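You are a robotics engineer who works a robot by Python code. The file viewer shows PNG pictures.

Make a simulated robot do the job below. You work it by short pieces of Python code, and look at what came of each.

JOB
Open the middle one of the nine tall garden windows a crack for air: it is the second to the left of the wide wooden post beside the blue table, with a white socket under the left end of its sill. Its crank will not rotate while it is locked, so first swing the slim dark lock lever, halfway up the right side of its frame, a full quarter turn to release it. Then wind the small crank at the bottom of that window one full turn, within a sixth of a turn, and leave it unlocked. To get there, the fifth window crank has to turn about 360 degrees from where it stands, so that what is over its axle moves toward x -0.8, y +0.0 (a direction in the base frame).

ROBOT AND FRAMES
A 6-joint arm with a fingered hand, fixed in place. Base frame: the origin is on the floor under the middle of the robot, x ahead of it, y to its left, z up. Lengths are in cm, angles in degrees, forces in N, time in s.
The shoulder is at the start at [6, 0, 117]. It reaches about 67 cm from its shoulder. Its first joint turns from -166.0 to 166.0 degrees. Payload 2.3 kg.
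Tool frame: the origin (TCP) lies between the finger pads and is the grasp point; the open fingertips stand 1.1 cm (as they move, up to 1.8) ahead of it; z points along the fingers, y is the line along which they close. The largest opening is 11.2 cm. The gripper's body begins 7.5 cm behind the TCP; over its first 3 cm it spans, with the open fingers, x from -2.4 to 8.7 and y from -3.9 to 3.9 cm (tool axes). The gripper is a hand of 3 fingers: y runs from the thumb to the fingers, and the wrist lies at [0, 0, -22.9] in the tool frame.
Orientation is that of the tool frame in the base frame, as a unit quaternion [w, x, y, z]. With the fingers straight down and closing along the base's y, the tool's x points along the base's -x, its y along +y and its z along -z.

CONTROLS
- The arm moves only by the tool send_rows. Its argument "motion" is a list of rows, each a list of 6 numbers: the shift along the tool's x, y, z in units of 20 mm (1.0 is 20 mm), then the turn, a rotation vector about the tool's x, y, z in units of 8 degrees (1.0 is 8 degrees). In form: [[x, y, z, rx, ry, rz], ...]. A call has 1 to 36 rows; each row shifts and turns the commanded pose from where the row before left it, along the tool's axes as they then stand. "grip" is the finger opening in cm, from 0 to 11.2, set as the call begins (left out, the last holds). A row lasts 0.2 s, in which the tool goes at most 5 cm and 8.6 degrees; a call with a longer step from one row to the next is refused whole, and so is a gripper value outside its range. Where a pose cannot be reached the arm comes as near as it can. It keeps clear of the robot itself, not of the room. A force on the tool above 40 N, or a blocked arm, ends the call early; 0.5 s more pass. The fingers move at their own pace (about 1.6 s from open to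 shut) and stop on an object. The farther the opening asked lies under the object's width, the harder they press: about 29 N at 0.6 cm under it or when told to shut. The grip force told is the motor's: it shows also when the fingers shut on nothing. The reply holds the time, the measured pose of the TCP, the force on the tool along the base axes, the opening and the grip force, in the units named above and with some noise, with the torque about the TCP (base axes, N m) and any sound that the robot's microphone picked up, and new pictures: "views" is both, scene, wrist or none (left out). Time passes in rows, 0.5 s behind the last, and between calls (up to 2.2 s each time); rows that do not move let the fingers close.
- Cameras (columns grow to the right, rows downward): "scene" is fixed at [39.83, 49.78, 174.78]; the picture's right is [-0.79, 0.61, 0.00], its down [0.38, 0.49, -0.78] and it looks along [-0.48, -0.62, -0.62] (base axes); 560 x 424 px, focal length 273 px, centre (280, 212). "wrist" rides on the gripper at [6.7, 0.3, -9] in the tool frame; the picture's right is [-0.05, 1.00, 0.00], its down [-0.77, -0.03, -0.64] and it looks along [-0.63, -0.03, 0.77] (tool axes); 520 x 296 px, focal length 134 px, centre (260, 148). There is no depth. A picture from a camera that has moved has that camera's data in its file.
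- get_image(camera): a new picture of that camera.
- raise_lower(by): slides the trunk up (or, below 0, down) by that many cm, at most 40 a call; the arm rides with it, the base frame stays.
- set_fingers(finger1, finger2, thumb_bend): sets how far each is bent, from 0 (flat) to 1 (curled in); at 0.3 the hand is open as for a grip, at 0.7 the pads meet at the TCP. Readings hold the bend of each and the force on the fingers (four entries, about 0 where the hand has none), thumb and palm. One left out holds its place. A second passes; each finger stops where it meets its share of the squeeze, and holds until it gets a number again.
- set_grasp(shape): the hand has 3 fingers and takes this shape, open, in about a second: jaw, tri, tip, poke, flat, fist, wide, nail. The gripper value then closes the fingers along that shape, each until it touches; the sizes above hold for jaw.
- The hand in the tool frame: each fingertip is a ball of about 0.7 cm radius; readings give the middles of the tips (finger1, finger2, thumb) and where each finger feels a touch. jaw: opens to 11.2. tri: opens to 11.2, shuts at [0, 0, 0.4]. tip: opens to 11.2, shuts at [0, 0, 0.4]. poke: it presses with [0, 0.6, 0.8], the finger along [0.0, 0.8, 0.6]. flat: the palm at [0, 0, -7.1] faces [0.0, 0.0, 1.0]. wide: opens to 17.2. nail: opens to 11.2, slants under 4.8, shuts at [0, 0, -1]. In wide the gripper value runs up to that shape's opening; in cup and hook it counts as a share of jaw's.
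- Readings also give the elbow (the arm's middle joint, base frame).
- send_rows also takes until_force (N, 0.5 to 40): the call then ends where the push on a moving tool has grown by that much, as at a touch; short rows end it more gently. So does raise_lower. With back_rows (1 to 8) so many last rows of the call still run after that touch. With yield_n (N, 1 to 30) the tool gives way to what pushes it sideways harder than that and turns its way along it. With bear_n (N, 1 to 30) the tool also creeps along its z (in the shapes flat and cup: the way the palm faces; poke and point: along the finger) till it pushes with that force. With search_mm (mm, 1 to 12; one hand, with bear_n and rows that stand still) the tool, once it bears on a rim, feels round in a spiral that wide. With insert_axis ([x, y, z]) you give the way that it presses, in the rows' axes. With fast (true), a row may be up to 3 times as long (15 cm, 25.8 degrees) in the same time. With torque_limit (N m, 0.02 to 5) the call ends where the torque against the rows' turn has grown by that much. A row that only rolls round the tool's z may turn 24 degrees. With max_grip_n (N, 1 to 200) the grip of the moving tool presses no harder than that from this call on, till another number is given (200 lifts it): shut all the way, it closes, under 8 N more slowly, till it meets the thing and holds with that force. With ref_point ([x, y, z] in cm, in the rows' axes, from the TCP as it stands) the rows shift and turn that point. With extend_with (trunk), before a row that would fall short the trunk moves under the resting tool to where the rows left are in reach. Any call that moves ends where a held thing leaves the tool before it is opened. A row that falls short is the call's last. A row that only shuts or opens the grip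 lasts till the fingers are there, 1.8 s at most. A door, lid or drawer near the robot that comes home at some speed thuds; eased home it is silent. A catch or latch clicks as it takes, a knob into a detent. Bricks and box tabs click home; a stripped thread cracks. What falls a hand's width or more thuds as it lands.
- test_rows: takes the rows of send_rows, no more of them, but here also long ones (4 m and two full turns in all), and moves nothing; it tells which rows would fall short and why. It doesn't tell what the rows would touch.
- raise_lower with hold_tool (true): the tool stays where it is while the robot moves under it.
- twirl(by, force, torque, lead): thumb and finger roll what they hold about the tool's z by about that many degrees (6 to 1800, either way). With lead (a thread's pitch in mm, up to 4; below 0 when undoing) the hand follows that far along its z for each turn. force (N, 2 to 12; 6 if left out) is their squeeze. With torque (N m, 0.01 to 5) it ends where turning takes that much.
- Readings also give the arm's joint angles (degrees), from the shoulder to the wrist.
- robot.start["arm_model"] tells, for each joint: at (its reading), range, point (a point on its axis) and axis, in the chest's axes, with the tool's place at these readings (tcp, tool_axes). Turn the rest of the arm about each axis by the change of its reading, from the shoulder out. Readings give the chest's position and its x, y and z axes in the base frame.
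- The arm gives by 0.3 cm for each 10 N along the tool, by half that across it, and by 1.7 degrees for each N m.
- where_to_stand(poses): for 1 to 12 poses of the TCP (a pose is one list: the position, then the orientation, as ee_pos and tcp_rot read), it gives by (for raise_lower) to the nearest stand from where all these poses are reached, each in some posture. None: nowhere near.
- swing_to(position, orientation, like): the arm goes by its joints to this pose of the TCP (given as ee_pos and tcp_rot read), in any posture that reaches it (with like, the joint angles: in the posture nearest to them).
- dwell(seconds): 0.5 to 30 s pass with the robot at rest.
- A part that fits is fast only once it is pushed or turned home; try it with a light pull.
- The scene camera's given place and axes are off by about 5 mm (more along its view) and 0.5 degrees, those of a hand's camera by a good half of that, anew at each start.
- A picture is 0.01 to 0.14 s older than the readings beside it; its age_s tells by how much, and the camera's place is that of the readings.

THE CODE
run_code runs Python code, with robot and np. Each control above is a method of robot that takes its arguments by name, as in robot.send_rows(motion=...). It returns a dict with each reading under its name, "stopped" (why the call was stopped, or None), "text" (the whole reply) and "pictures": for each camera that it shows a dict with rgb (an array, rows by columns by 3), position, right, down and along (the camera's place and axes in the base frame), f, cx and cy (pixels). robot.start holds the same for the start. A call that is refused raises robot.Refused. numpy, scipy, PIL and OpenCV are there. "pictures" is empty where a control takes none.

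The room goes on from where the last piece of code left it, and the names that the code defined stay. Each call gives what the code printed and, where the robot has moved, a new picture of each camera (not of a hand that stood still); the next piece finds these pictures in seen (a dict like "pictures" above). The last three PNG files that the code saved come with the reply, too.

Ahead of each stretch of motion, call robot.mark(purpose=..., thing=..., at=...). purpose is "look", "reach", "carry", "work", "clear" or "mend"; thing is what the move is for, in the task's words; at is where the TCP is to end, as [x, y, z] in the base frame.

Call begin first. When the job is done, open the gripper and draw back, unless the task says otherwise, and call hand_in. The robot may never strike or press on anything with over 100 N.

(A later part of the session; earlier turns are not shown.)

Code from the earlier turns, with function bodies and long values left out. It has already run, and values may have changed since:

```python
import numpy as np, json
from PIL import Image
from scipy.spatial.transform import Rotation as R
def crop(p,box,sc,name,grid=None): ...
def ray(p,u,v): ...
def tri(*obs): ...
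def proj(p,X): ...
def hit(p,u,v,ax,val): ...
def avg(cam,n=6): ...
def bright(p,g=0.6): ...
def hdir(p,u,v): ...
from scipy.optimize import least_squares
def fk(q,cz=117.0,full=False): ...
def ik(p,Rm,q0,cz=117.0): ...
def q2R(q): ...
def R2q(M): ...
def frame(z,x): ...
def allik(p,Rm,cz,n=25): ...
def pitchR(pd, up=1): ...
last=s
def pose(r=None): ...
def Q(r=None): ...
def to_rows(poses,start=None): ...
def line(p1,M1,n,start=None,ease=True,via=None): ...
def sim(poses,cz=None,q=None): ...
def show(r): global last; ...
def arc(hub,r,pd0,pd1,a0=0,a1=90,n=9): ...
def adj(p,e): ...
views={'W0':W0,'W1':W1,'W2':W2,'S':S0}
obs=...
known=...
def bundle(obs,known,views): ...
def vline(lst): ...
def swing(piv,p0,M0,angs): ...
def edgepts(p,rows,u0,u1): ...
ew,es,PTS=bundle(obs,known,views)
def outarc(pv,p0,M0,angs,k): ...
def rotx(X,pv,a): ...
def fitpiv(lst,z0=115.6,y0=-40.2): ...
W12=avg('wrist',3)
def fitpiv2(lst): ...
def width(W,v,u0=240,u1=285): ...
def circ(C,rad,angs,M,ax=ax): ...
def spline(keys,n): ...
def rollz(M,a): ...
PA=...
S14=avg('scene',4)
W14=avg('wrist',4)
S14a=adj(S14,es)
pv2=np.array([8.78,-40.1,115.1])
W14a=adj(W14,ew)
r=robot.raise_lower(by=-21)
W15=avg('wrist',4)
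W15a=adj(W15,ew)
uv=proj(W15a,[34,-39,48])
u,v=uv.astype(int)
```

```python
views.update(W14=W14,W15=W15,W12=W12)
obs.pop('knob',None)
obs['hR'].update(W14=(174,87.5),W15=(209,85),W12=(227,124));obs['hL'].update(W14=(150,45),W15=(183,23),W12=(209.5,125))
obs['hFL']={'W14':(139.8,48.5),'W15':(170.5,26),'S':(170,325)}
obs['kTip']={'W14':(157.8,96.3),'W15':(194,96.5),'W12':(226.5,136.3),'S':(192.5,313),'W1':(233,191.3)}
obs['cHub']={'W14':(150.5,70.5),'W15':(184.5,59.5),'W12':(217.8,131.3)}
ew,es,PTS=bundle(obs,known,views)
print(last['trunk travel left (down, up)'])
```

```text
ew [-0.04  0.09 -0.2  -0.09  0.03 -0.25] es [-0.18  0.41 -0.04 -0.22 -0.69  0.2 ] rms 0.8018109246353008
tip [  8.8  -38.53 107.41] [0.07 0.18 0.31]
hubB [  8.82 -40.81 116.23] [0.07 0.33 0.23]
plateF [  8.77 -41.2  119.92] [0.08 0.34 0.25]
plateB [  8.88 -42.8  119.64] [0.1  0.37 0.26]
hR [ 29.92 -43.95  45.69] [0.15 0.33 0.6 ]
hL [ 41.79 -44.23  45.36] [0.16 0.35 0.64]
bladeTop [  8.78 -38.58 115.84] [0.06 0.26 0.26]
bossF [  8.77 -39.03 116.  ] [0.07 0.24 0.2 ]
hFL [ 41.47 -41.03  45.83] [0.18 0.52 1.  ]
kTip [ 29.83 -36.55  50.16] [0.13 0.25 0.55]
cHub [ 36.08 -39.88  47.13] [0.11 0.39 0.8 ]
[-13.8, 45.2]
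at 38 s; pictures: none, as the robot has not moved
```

```python
r=robot.raise_lower(by=-13.3);show(r)
W16=avg('wrist',6);W16a=adj(W16,ew);uv=proj(W16a,[34,-39,48]);print(uv)
u,v=uv.astype(int);crop(bright(W16,.7),(u-60,0,u+60,135),8,'b.png',10)
for n in('kTip','cHub','hR','hL','hFL'):print(n,proj(W16a,PTS[n])-.5)
```

```text
{'stopped': None, 'clock': 40.6, 'ee_pos': [29.21, -29.11, 59.02], 'tcp_rot': [0.458, 0.885, -0.075, 0.045], 'wrist_force': [0.7, 0.6, -0.2], 'ft_torque': [0.04, -0.01, -0.01], 'opening': 3.84, 'finger_force': 0.1, 'joint angles': [24.4, 16.3, 0.0, 123.4, -96.9, 56.5, 124.0], 'chest position': [0.02, 0.02, 65.1]}
[233.  64.]
kTip [240.67  97.34]
cHub [227.79  46.81]
hR [248.28  81.84]
hL [226.3   -3.18]
hFL [212.83  -1.6 ]
at 41 s; pictures: scene, wrist, b.png
```

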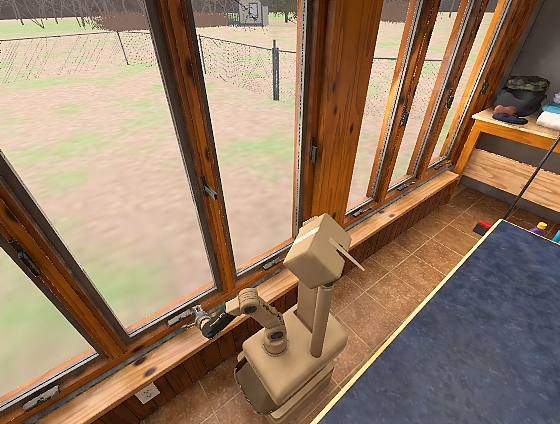

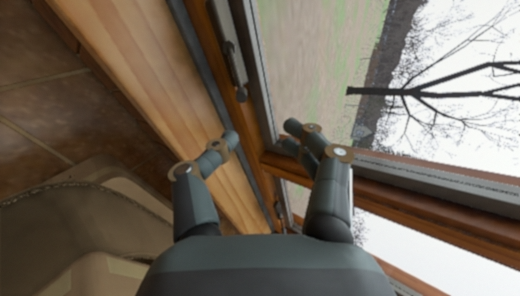

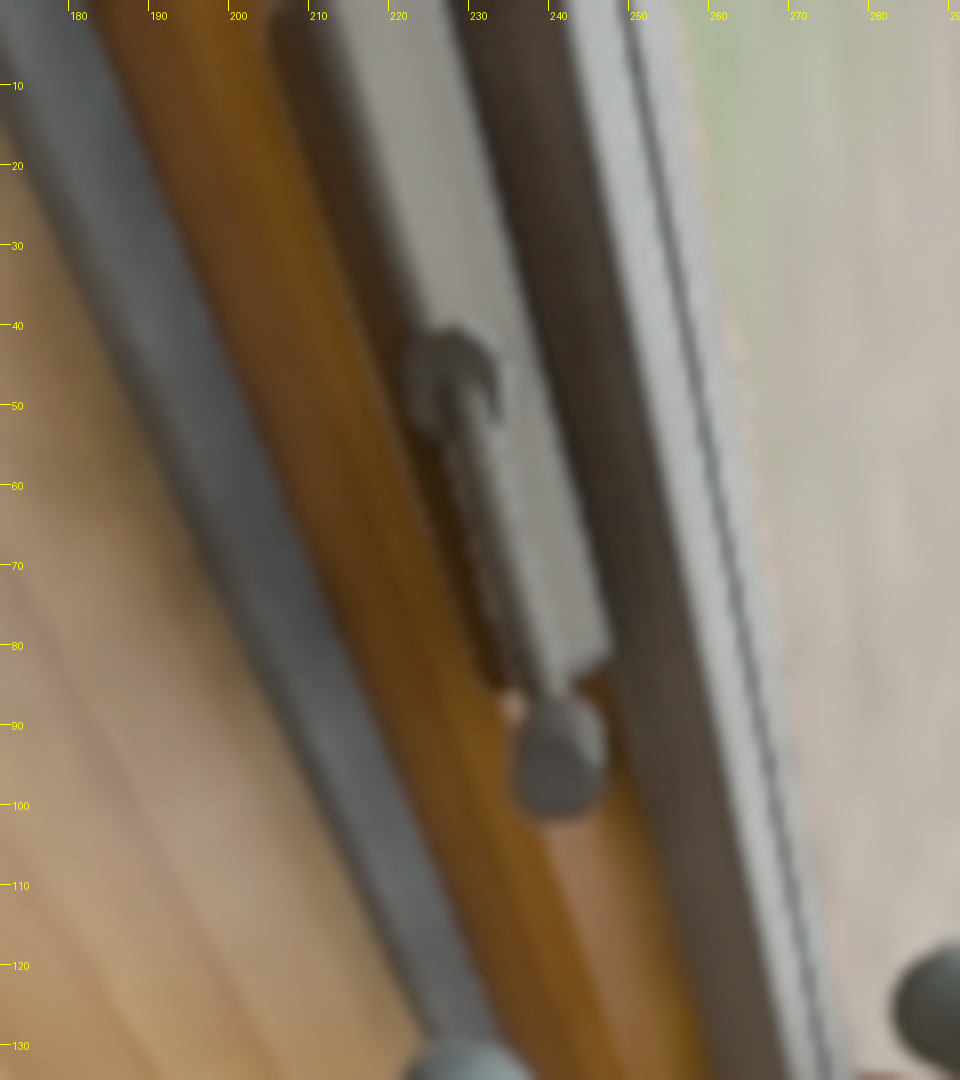

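```python
views.update(W16=W16)
obs['kTip']['W16']=(240.7,96.7);obs['cHub']['W16']=(227.7,47.6);obs['hR']['W16']=(248.3,81)
obs['kBase']={'W16':(242,91.3),'W15':(198,92.3),'W14':(162,93.8),'W12':(226.7,131.5)}
ew,es,PTS=bundle(obs,known,views)
d=PTS['kTip']-PTS['kBase'];print(d,np.linalg.norm(d),np.degrees(np.arctan2(d[2],d[1])))
d=PTS['kTip']-PTS['cHub'];print(d,np.degrees(np.arctan2(d[2],d[1])))
def up(p,box,sc,name,g=.6):
    q=dict(p);a=p['rgb'].astype(float);b=a[box[1]:box[3],box[0]:box[2]];lo,hi=np.percentile(b,1),np.percentile(b,99)
    q['rgb']=(255*np.clip((a-lo)/(hi-lo),0,1)**g).astype(np.uint8);crop(q,box,sc,name,5)
up(W16,(210,30,262,110),14,'a.png',.8);up(W15,(172,48,215,108),16,'b.png',.8);up(W14,(140,60,178,106),20,'c.png',.8)
```

```text
ew [-0.05  0.09 -0.18 -0.11  0.02 -0.19] es [-0.19  0.42 -0.02 -0.22 -0.69  0.23] rms 0.7922267056014904
tip [  8.8  -38.53 107.4 ] [0.07 0.19 0.31]
hubB [  8.82 -40.8  116.22] [0.07 0.33 0.23]
plateF [  8.77 -41.19 119.91] [0.08 0.34 0.25]
plateB [  8.88 -42.79 119.62] [0.09 0.37 0.25]
hR [ 29.99 -43.98  45.7 ] [0.12 0.25 0.33]
hL [ 41.77 -44.23  45.41] [0.15 0.34 0.62]
bladeTop [  8.78 -38.58 115.83] [0.07 0.26 0.26]
bossF [  8.77 -39.03 115.98] [0.07 0.24 0.2 ]
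hFL [ 41.47 -41.09  45.78] [0.18 0.52 1.  ]
kTip [ 29.87 -36.58  50.16] [0.11 0.19 0.28]
cHub [ 36.02 -39.92  47.05] [0.09 0.28 0.37]
kBase [ 29.94 -38.62  48.64] [0.13 0.28 0.37]
[-0.07  2.03  1.52] 2.538602433255875 36.70129835098047
[-6.15  3.34  3.11] 42.97693875715567
at 41 s; pictures: a.png, b.png, c.png
```

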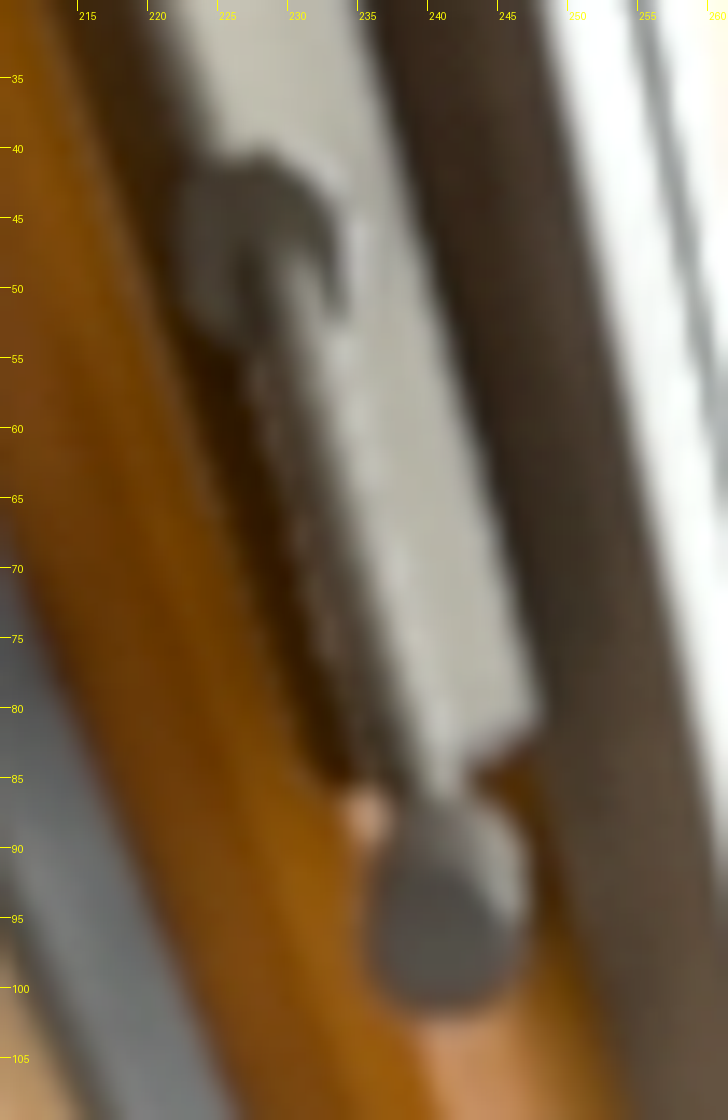

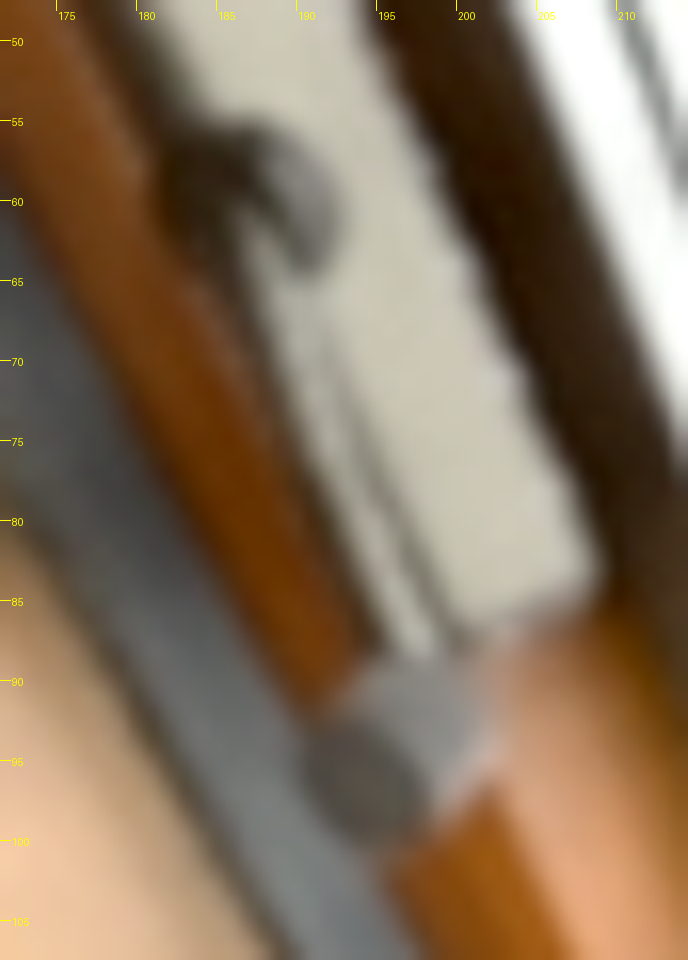

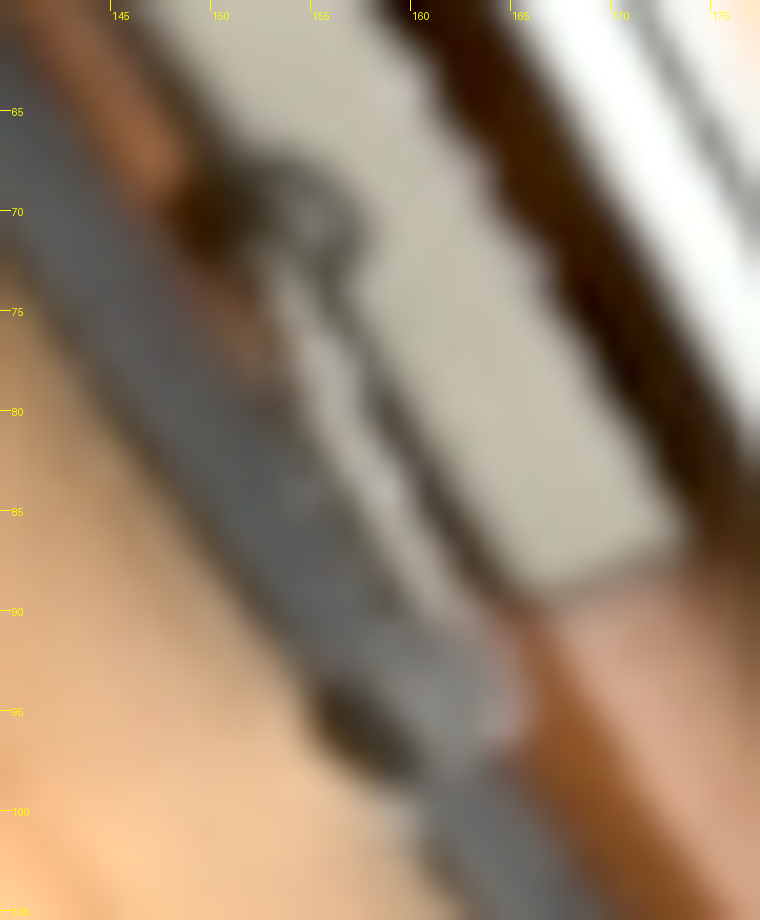

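```python
phi=37.5
def axl(phi): return np.array([0,np.cos(np.radians(phi)),np.sin(np.radians(phi))])
a=axl(phi);Mc=rollz(pitchR(phi),-80)
gk=PTS['kTip']-0.7*a-0.2*Mc[:,1];pre=gk+3.6*a;print(gk,pre)
robot.mark(purpose='reach',thing='crank of the middle window',at=gk.round(1).tolist())
p,M=pose()
r=robot.send_rows(motion=to_rows(line(pre,Mc,7,via=pre+4*a)),grip=3.8,views='both');show(r)
W17=avg('wrist',6);W17a=adj(W17,ew)
up(W17,(215,10,305,160),7,'a.png',.8)
for n in('kTip','kBase','cHub','hR'):print(n,proj(W17a,PTS[n])-.5)
```

```text
[ 29.9  -37.02  49.58] [ 29.9  -34.16  51.77]
{'stopped': None, 'clock': 43.1, 'ee_pos': [29.75, -34.13, 51.42], 'tcp_rot': [0.444, 0.892, -0.078, 0.037], 'wrist_force': [0.8, 0.0, 0.8], 'ft_torque': [0.0, -0.03, 0.0], 'opening': 3.84, 'finger_force': 0.1, 'joint angles': [33.7, 35.3, 0.0, 115.0, -110.0, 49.0, 138.8], 'chest position': [0.03, 0.01, 65.1]}
kTip [263.65 122.71]
kBase [263.2  111.34]
cHub [246.07  47.75]
hR [268.17  92.37]
at 43 s; pictures: scene, wrist, a.png
```

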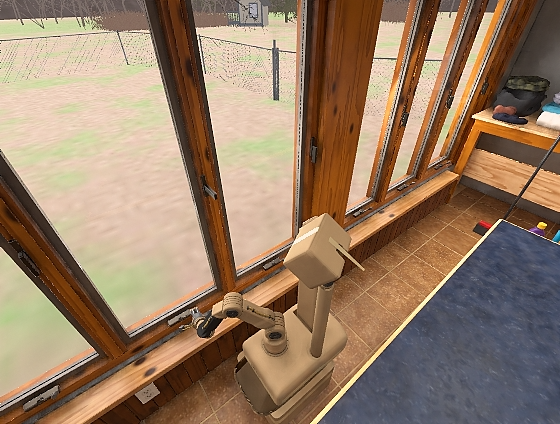

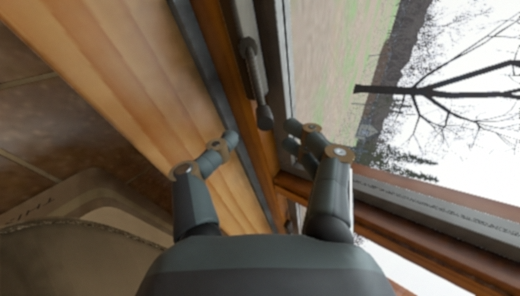

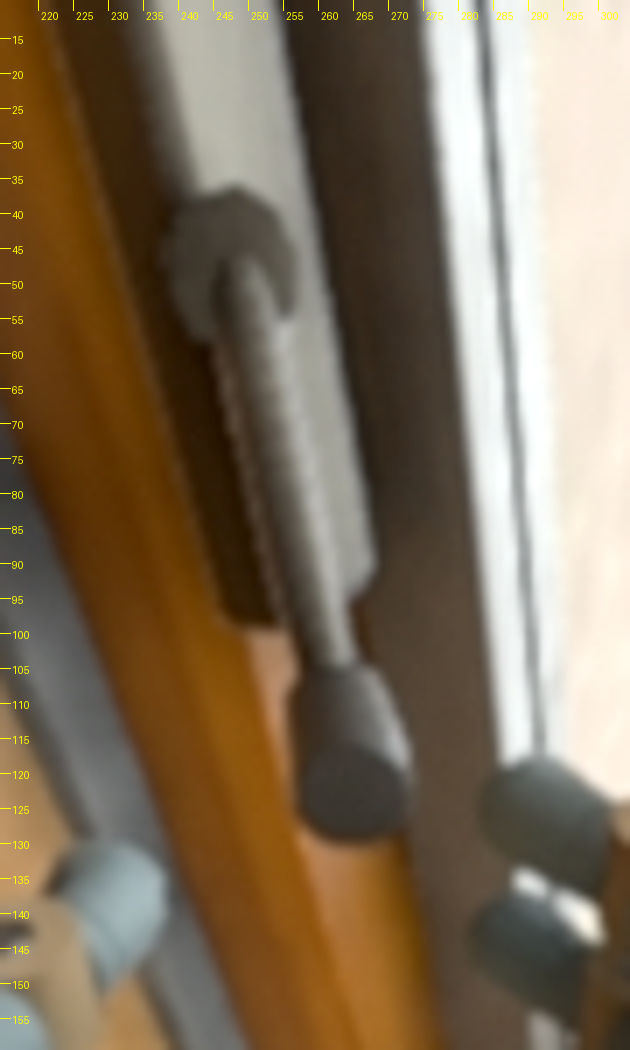

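```python
views.update(W17=W17)
obs['kTip']['W17']=(265,122.8);obs['kBase']['W17']=(263.2,110.7);obs['cHub']['W17']=(247.3,47.2);obs['hR']['W17']=(268,91)
ew,es,PTS=bundle(obs,known,views)
d=PTS['kTip']-PTS['kBase'];print(d,np.linalg.norm(d),np.degrees(np.arctan2(d[2],d[1])))
d=PTS['kTip']-PTS['cHub'];print(d,np.degrees(np.arctan2(d[2],d[1])))
from PIL import ImageDraw
def overlay(p,box,sc,name,phis=(35,40)):
    up(p,box,sc,name,.8);im=Image.open(name);dr=ImageDraw.Draw(im);pa=adj(p,ew)
    for ph,col in zip(phis,((255,0,0),(0,255,0))):
        a=axl(ph);e2=np.cross([1,0,0],a)
        for c,rad in((PTS['kTip'],.8),(PTS['kTip']-2.6*a,.8),(PTS['cHub'],.9)):
            for t in np.linspace(0,2*np.pi,30):
                uv=(proj(pa,c+rad*(np.cos(t)*np.array([1,0,0])+np.sin(t)*e2))-box[:2])*sc;dr.ellipse([uv[0]-1,uv[1]-1,uv[0]+1,uv[1]+1],fill=col)
    im.save(name)
overlay(W17,(230,30,285,135),11,'a.png');overlay(W15,(172,48,215,108),16,'b.png');overlay(W14,(140,60,178,106),20,'c.png')
```

```text
ew [-0.05  0.1  -0.16 -0.1   0.01 -0.14] es [-0.19  0.43 -0.   -0.22 -0.7   0.25] rms 0.7911587853353048
tip [  8.81 -38.53 107.38] [0.07 0.19 0.31]
hubB [  8.82 -40.8  116.19] [0.07 0.33 0.22]
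plateF [  8.77 -41.19 119.89] [0.08 0.33 0.24]
plateB [  8.88 -42.8  119.6 ] [0.1  0.37 0.25]
hR [ 30.04 -44.09  45.61] [0.1  0.21 0.23]
hL [ 41.77 -44.26  45.4 ] [0.15 0.33 0.62]
bladeTop [  8.78 -38.57 115.8 ] [0.07 0.26 0.26]
bossF [  8.77 -39.03 115.96] [0.07 0.24 0.2 ]
hFL [ 41.48 -41.13  45.74] [0.18 0.51 1.  ]
kTip [ 29.9  -36.53  50.33] [0.1  0.14 0.18]
cHub [ 36.02 -39.85  47.25] [0.07 0.23 0.27]
kBase [ 29.94 -38.69  48.58] [0.12 0.2  0.23]
[-0.04  2.16  1.75] 2.7768425697730064 39.0300929110705
[-6.12  3.32  3.08] 42.86654552906842
at 43 s; pictures: a.png, b.png, c.png
```

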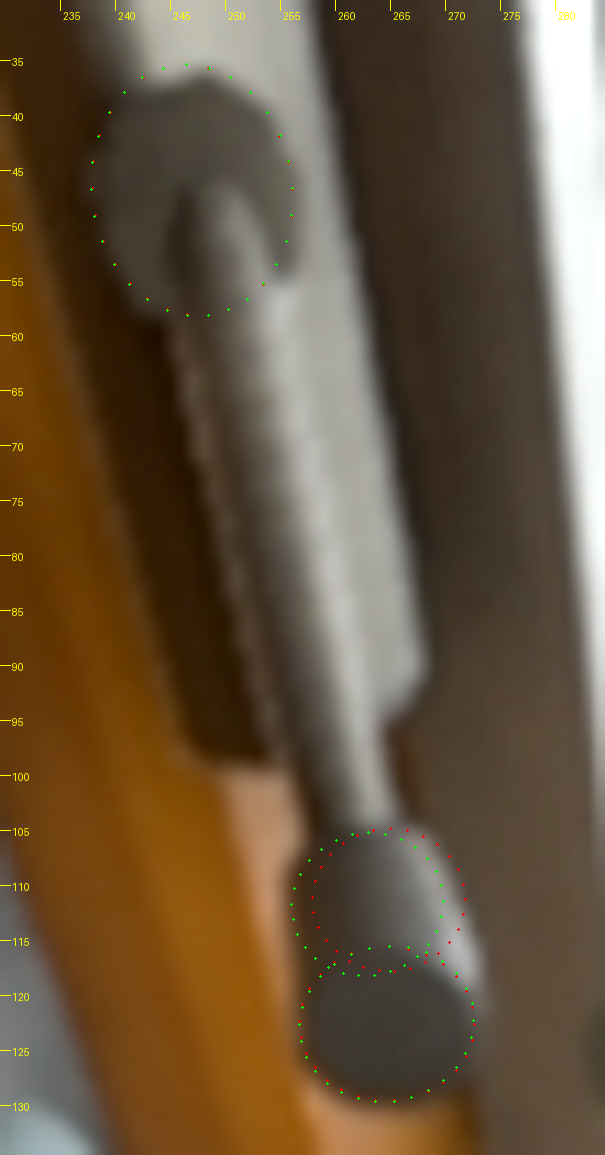

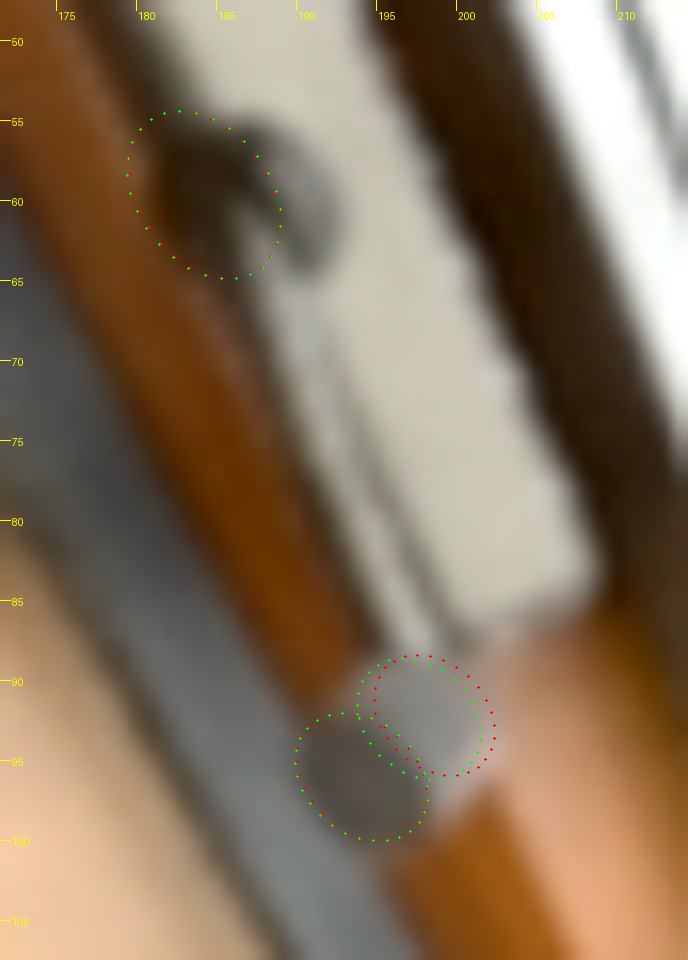

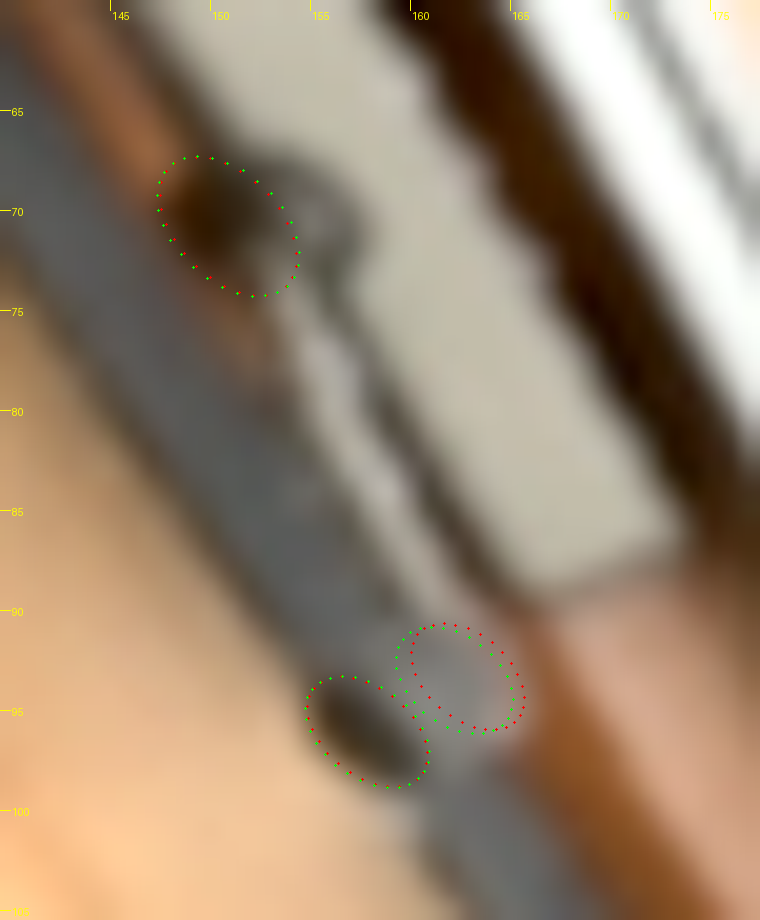

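```python
phi=39.5;a=axl(phi);Mc=rollz(pitchR(phi),-80)
gk=PTS['kTip']-0.75*a-0.2*Mc[:,1];print(gk)
robot.mark(purpose='reach',thing='crank of the middle window',at=gk.round(1).tolist())
r=robot.send_rows(motion=to_rows(line(gk,Mc,6)),grip=3.0,until_force=4);show(r)
if r['stopped'] is None:
    r=robot.send_rows(motion=[[0]*6]*4,grip=0,max_grip_n=15,views='both');show(r)
    print(r['text'])
    W18=r['pictures']['wrist'];up(W18,(205,20,315,180),7,'a.png',.8)
    for n in('kTip','kBase','cHub'):print(n,proj(adj(W18,ew),PTS[n])-.5)
```

```text
[ 29.93 -36.98  49.7 ]
{'stopped': None, 'clock': 44.9, 'ee_pos': [30.06, -37.03, 49.8], 'tcp_rot': [0.423, 0.902, -0.079, 0.036], 'wrist_force': [0.2, 0.1, 0.1], 'ft_torque': [-0.02, -0.07, -0.03], 'opening': 3.06, 'finger_force': 0.0, 'joint angles': [38.8, 40.3, 0.0, 106.9, -106.5, 43.1, 134.1], 'chest position': [0.03, 0.0, 65.1]}
{'stopped': None, 'clock': 46.8, 'ee_pos': [30.09, -37.03, 49.76], 'tcp_rot': [0.424, 0.901, -0.079, 0.036], 'wrist_force': [1.5, -0.6, -0.6], 'ft_torque': [-0.02, 0.0, 0.0], 'opening': 1.0, 'finger_force': 10.1, 'joint angles': [38.8, 40.4, 0.0, 106.9, -106.7, 43.2, 134.2], 'chest position': [0.05, -0.01, 65.1]}
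>> touch: [[0.53, 0.24, 0.33], [-0.8, 0.91, 0.45], [-0.1, -0.72, 0.31]]
clock: 46.8
ee_pos: [30.09, -37.03, 49.76]
tcp_rot: [0.424, 0.901, -0.079, 0.036]
wrist_force: [1.5, -0.6, -0.6]
mean force: [0.61, -0.08, 0.16]
ft_torque: [-0.02, 0.0, 0.0]
opening: 1.0
finger_force: 10.1
shape: jaw
bend: [0.72, 0.66, 0.66]
finger forces: [3.3, 5.0, 0.1, 0.0, 8.0, 0.1]
fingertips: [[1.01, 0.39, 0.31], [-0.98, 1.24, 0.39], [0.02, -1.33, 0.32]]
touch: [[0.53, 0.24, 0.33], [-0.8, 0.91, 0.45], [-0.1, -0.72, 0.31]]
joint angles: [38.8, 40.4, 0.0, 106.9, -106.7, 43.2, 134.2]
elbow: [19.25, -10.85, 80.62]
joints allow a turn about the tool's z of: [40.0, -300.0]
trunk travel left (down, up): [-0.5, 58.5]
chest position: [0.05, -0.01, 65.1]
chest axes: [[1.0, 0.0, 0.0002], [0.0, 1.0, -0.0002], [-0.0002, 0.0002, 1.0]]
kTip [260.64 147.17]
kBase [260.74 129.04]
cHub [241.26  55.68]
at 47 s; pictures: scene, wrist, a.png
```

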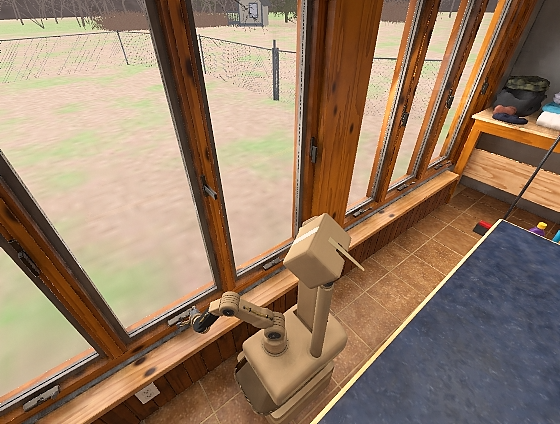

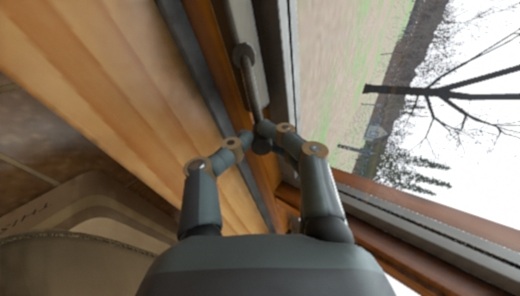

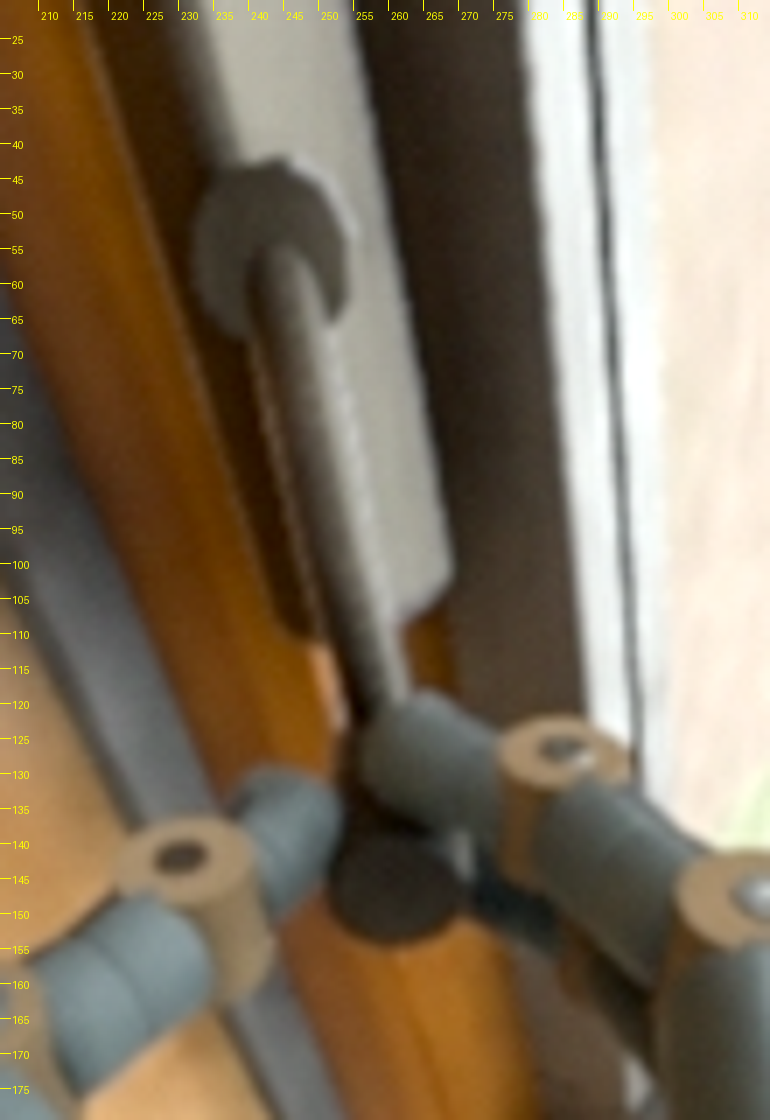

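```python
p,M=pose();kn=p+M@np.array([-0.3,0.1,0]);H=PTS['cHub']+[-0.1,0,0]
Ck=H+a*((kn-H)@a);rv0=kn-Ck;print(kn,Ck,rv0,np.linalg.norm(rv0))
print('top moves',np.cross(-a,[0,0,1]))
def crank(angs,Ck=Ck,rv0=rv0,a=a,off=-0.1):
    return [(Ck+R.from_rotvec(-a*np.radians(t)).apply(rv0)+off*Mc[:,1],Mc) for t in angs]
print(robot.test_rows(motion=to_rows(crank(range(10,361,10))))['text'])
robot.mark(purpose='work',thing='crank of the middle window',at=crank([360])[0][0].round(1).tolist())
P=crank([0,3,8,15,23,32,41,50,60])
r=robot.send_rows(motion=to_rows(P),grip=0.4,max_grip_n=22,until_force=14,views='both');show(r);cmd=P[-1]
print(r['finger forces'],r['fingertips'],cmd[0])
W19=r['pictures']['wrist'];up(W19,(190,20,350,200),6,'a.png',.8)
```

```text
[ 29.78 -37.06  49.8 ] [ 35.92 -36.94  49.65] [-6.14 -0.12  0.15] 6.145046534878653
top moves [-0.77  0.    0.  ]
every row is in reach
fingertips at the last pose, as now bent (base frame): [[30.6, -37.6, 50.0], [28.5, -38.0, 50.4], [29.9, -36.4, 48.6]]
{'stopped': "stopped in row 5: the force on the tool changed by as much as was asked; the commanded pose now lies on the row's line, as far along as the tool got", 'clock': 48.5, 'ee_pos': [30.27, -36.23, 48.99], 'tcp_rot': [0.425, 0.901, -0.079, 0.039], 'wrist_force': [6.2, 0.1, 0.2], 'ft_torque': [-0.01, -0.01, 0.01], 'opening': 0.91, 'finger_force': 22.1, 'joint angles': [37.5, 41.5, 0.0, 108.7, -110.3, 44.4, 139.2], 'chest position': [0.05, -0.01, 65.1]}
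>> touch: [[0.59, 0.25, 0.07], [-0.75, 1.04, 0.45], [-0.1, -0.64, 0.13]]
[10.3, 16.0, 0.1, 0.0, 18.2, 0.1] [[0.95, 0.17, 0.24], [-0.92, 1.44, 0.37], [0.02, -1.01, 0.21]] [ 32.7  -33.55  45.54]
at 48 s; pictures: scene, wrist, a.png
```

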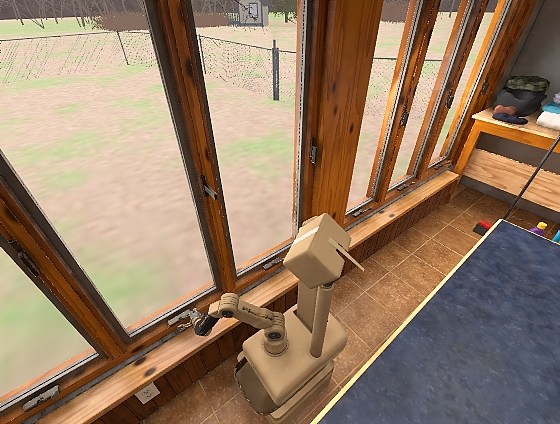

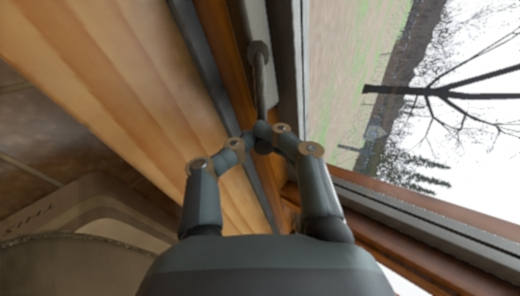

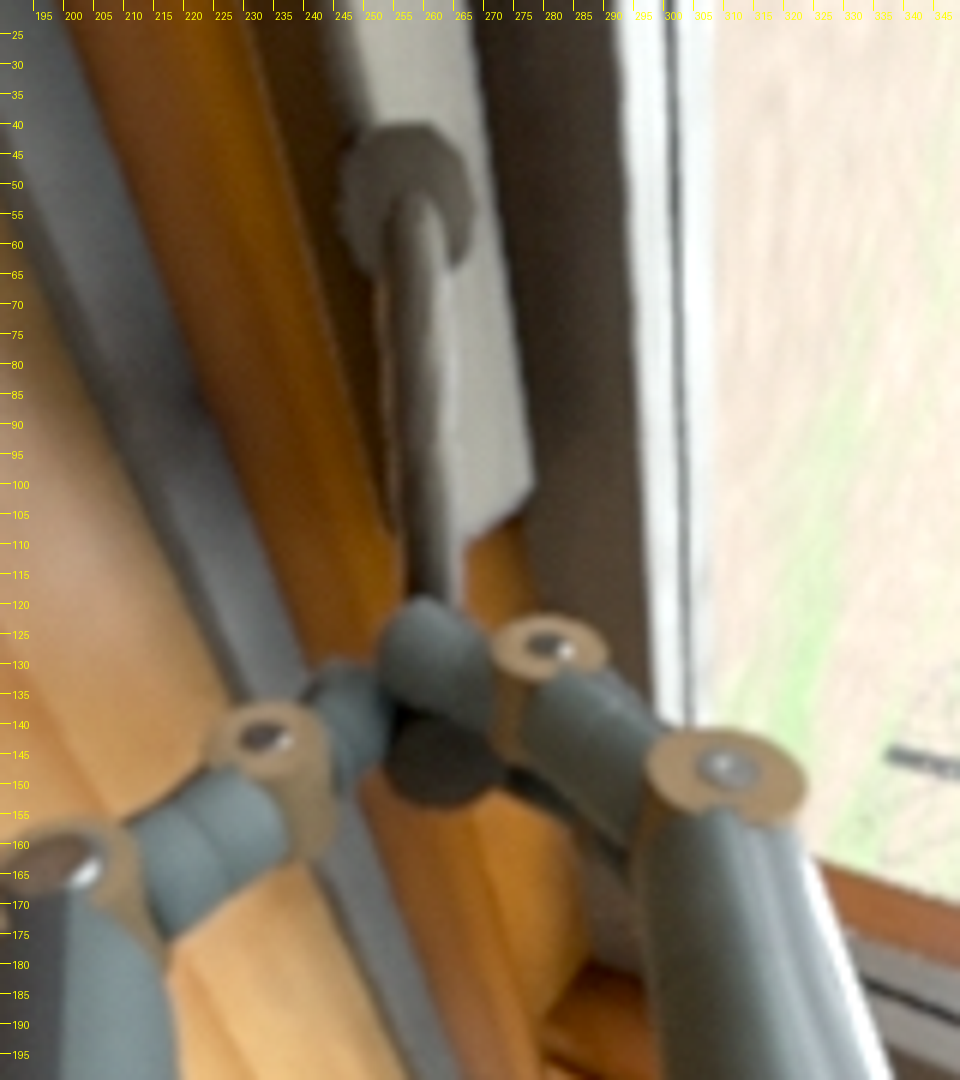

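```python
W19=avg('wrist',4);W19a=adj(W19,ew);p,M=pose()
def kang(X,Ck=Ck):
    d=np.array(X)-Ck;d=d-a*(d@a);return np.degrees(np.arctan2(np.cross(rv0,d)@(-a),rv0@d)),np.linalg.norm(d)
def onplane(W,u,v,P0,n):
    o,d=ray(W,u+.5,v+.5);return o+d*((P0-o)@n)/(d@n)
for W,uv,hv in((adj(W18,ew),(261,146),(243,55)),(W19a,(262.5,145.5),(257,53))):
    X=onplane(W,*uv,PTS['kTip'],a);Hh=onplane(W,*hv,PTS['cHub'],a);print(X,Hh,kang(X-Hh+Ck))
def knob_in_tool(r,rad=1.33):
    T=np.array(r['fingertips'])[:,:2]
    x=least_squares(lambda c:np.linalg.norm(T-c,axis=1)-rad,[-.2,.1]).x;return np.r_[x,0]
k=knob_in_tool(last);print(k,kang(p+M@k))
print(last['text'])
```

```text
[ 30.01 -36.56  50.37] [ 36.03 -39.95  47.36] (np.float64(0.17272677150048998), np.float64(6.020247992020504))
[ 30.14 -35.88  49.54] [ 35.97 -39.92  47.33] (np.float64(10.217136693818894), np.float64(5.890776298165021))
[-0.38  0.24  0.  ] (np.float64(9.154363578667795), np.float64(6.112542918437363))
clock: 48.5
ee_pos: [30.27, -36.23, 48.99]
tcp_rot: [0.425, 0.901, -0.079, 0.039]
wrist_force: [6.2, 0.1, 0.2]
ft_torque: [-0.01, -0.01, 0.01]
opening: 0.91
finger_force: 22.1
shape: jaw
bend: [0.73, 0.65, 0.67]
finger forces: [10.3, 16.0, 0.1, 0.0, 18.2, 0.1]
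fingertips: [[0.95, 0.17, 0.24], [-0.92, 1.44, 0.37], [0.02, -1.01, 0.21]]
touch: [[0.59, 0.25, 0.07], [-0.75, 1.04, 0.45], [-0.1, -0.64, 0.13]]
joint angles: [37.5, 41.5, 0.0, 108.7, -110.3, 44.4, 139.2]
elbow: [19.87, -10.46, 80.52]
joints allow a turn about the tool's z of: [30.0, -310.0]
trunk travel left (down, up): [-0.6, 58.4]
chest position: [0.05, -0.01, 65.1]
chest axes: [[1.0, -0.0002, 0.0], [0.0002, 1.0, -0.0002], [0.0, 0.0002, 1.0]]
stopped in row 5: the force on the tool changed by as much as was asked; the commanded pose now lies on the row's line, as far along as the tool got
at 48 s; pictures: none, as the robot has not moved
```

```python
Ck=np.array([35.95,-36.94,49.65]);rv0=np.array([-6.05,-0.12,0.15])
def crank(angs,kt,Ck=None,rv=None,ax=None):
    Ck=globals()['Ck'] if Ck is None else Ck;rv=rv0 if rv is None else rv;ax=a if ax is None else ax
    return [(Ck+R.from_rotvec(-ax*np.radians(t)).apply(rv)-Mc@np.array(kt),Mc) for t in angs]
kt=[-0.38,0.24,0];print(crank([9.3],kt)[0][0],p)
st=(p+[-0.1,0,0],M)
P=crank([11,13,16,19,22,26,30,35,40],kt)
r=robot.send_rows(motion=to_rows(P,st),until_force=20,views='both');show(r);cmd=P[-1]
print(r['finger forces'],r['fingertips'],cmd[0])
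p,M=pose();k=knob_in_tool(last);print(k,kang(p+M@k,Ck))
W20=r['pictures']['wrist'];up(W20,(190,20,350,200),6,'a.png',.8)
```

```text
[ 30.36 -36.33  48.91] [ 30.27 -36.23  48.99]
{'stopped': None, 'clock': 50.8, 'ee_pos': [31.48, -34.51, 46.79], 'tcp_rot': [0.427, 0.9, -0.085, 0.038], 'wrist_force': [-5.1, -1.6, 3.1], 'ft_torque': [-0.01, -0.14, -0.19], 'opening': 0.9, 'finger_force': 21.9, 'joint angles': [33.4, 46.0, 0.0, 107.7, -111.0, 47.7, 143.5], 'chest position': [-0.02, 0.01, 65.1]}
>> touch: [[0.43, 0.45, -0.18], [-0.76, 1.23, 0.34], [-0.03, -0.4, 0.06]]
[7.0, 25.2, 0.0, 0.1, 16.7, 0.1] [[0.95, 0.17, 0.24], [-0.96, 1.62, 0.4], [-0.04, -0.7, 0.13]] [ 31.61 -34.45  46.63]
[-0.29  0.55  0.  ] (np.float64(35.70643878934209), np.float64(5.8566521626653225))
at 51 s; pictures: scene, wrist, a.png
```

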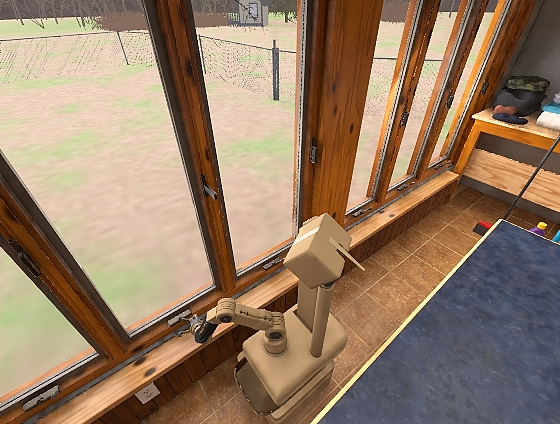

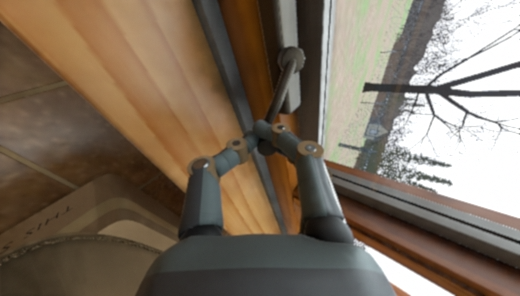

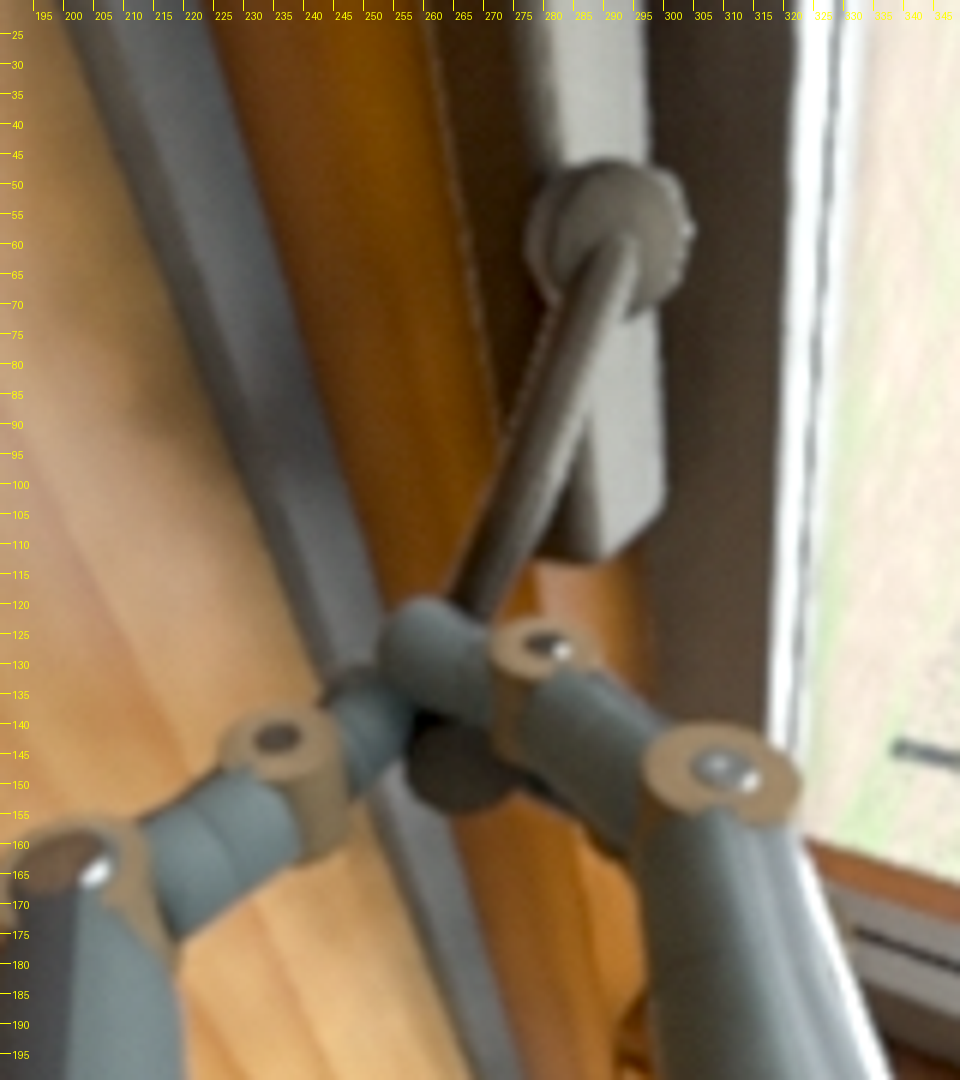

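```python
rv0=np.array([-6.0,-0.12,0.15]);kt=[-0.32,0.42,0]
P=crank([44]+list(range(50,131,8)),kt)
r=robot.send_rows(motion=to_rows(P,cmd),max_grip_n=12,until_force=16,views='both');show(r);cmd=P[-1]
def report(r):
    p,M=pose(r);k=knob_in_tool(r);an,rad=kang(p+M@k,Ck);u=R.from_rotvec(-a*np.radians(an)).apply(rv0);u/=np.linalg.norm(u);t=np.cross(-a,u);F=np.array(r['wrist_force'])
    print(r['finger forces'],r['fingertips'],'cmd',cmd[0]);print('knob',k,'angle',round(an%360,1),'rad',round(rad,2),'F tan/rad/ax',np.array([F@t,F@u,F@a]),'tz',round(np.array(r['ft_torque'])@-a,2))
report(r)
W21=r['pictures']['wrist'];up(W21,(190,60,370,220),6,'a.png',.8)
```

```text
{'stopped': None, 'clock': 55.0, 'ee_pos': [39.77, -33.72, 45.97], 'tcp_rot': [0.426, 0.9, -0.084, 0.037], 'wrist_force': [-11.1, -3.9, 5.4], 'ft_torque': [-0.02, -0.07, -0.13], 'opening': 0.96, 'finger_force': 11.9, 'joint angles': [25.3, 59.7, 0.0, 78.8, -90.2, 54.0, 119.7], 'chest position': [-0.08, -0.0, 65.1]}
>> touch: [[0.47, 0.6, 0.55], [-0.83, 1.18, 0.47], [-0.25, -0.44, 0.17]]
[5.7, 17.2, 0.0, 0.0, 5.6, 0.0] [[1.06, 0.65, 0.5], [-1.05, 1.43, 0.34], [-0.02, -0.92, 0.2]] cmd [ 40.05 -33.71  45.73]
knob [-0.24  0.38  0.  ] angle 129.5 rad 5.75 F tan/rad/ax [ -4.73 -12.04   0.43] tz 0.14
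at 55 s; pictures: scene, wrist, a.png
```

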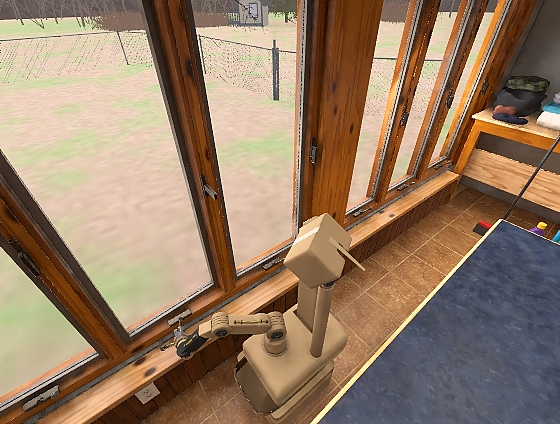

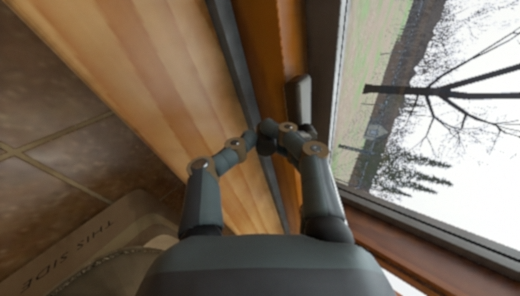

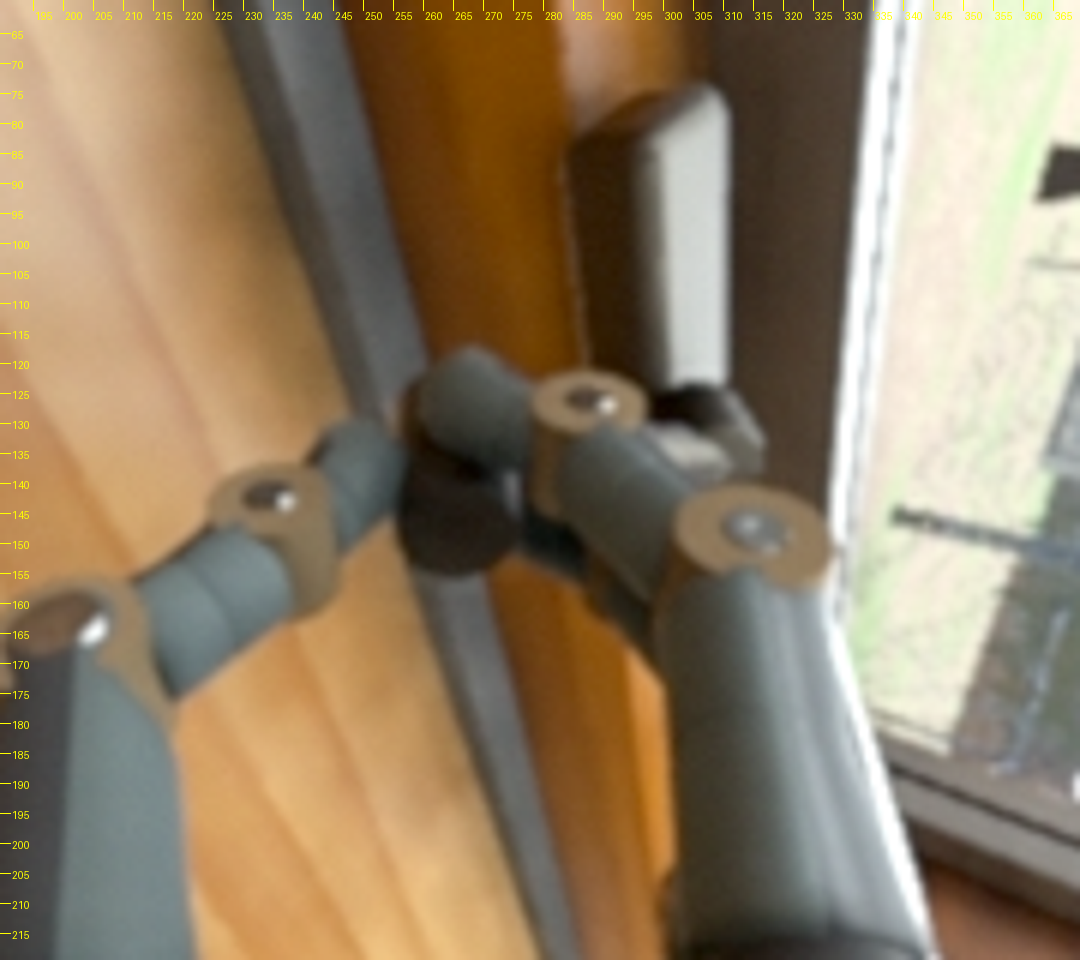

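```python
Ck=np.array([35.85,-37.10,49.84]);rv0=np.array([-6.0,0.03,-0.03]);kt=[-0.27,0.25,0]
print(kang(pose()[0]+pose()[1]@knob_in_tool(last),Ck))
P=crank([134]+list(range(140,246,8)),kt)
r=robot.send_rows(motion=to_rows(P,cmd),until_force=16,views='both');show(r);cmd=P[-1]
report(r)
W22=r['pictures']['wrist'];up(W22,(160,60,340,220),6,'a.png',.8)
```

```text
(np.float64(126.56490035548109), np.float64(6.009660252241852))
{'stopped': "stopped in row 9: the force on the tool changed by as much as was asked; the commanded pose now lies on the row's line, as far along as the tool got", 'clock': 58.5, 'ee_pos': [42.81, -37.33, 50.18], 'tcp_rot': [0.425, 0.901, -0.079, 0.043], 'wrist_force': [13.5, -1.4, -1.8], 'ft_torque': [-0.06, -0.11, -0.09], 'opening': 0.9, 'finger_force': 11.7, 'joint angles': [28.3, 62.4, 0.0, 58.7, -78.0, 57.7, 95.6], 'chest position': [0.01, 0.08, 65.2]}
>> touch: [-, [-0.96, 0.61, 0.29], [-0.48, -0.91, 0.3]]
[0.0, 5.7, 0.0, 0.0, 14.9, 0.0] [[1.0, -0.23, -0.01], [-0.93, 1.02, 0.29], [0.0, -1.22, 0.29]] cmd [ 38.75 -40.41  53.86]
knob [-0.27 -0.01  0.  ] angle 182.6 rad 6.71 F tan/rad/ax [-1.21 13.45 -2.23] tz 0.14
at 58 s; pictures: scene, wrist, a.png
```

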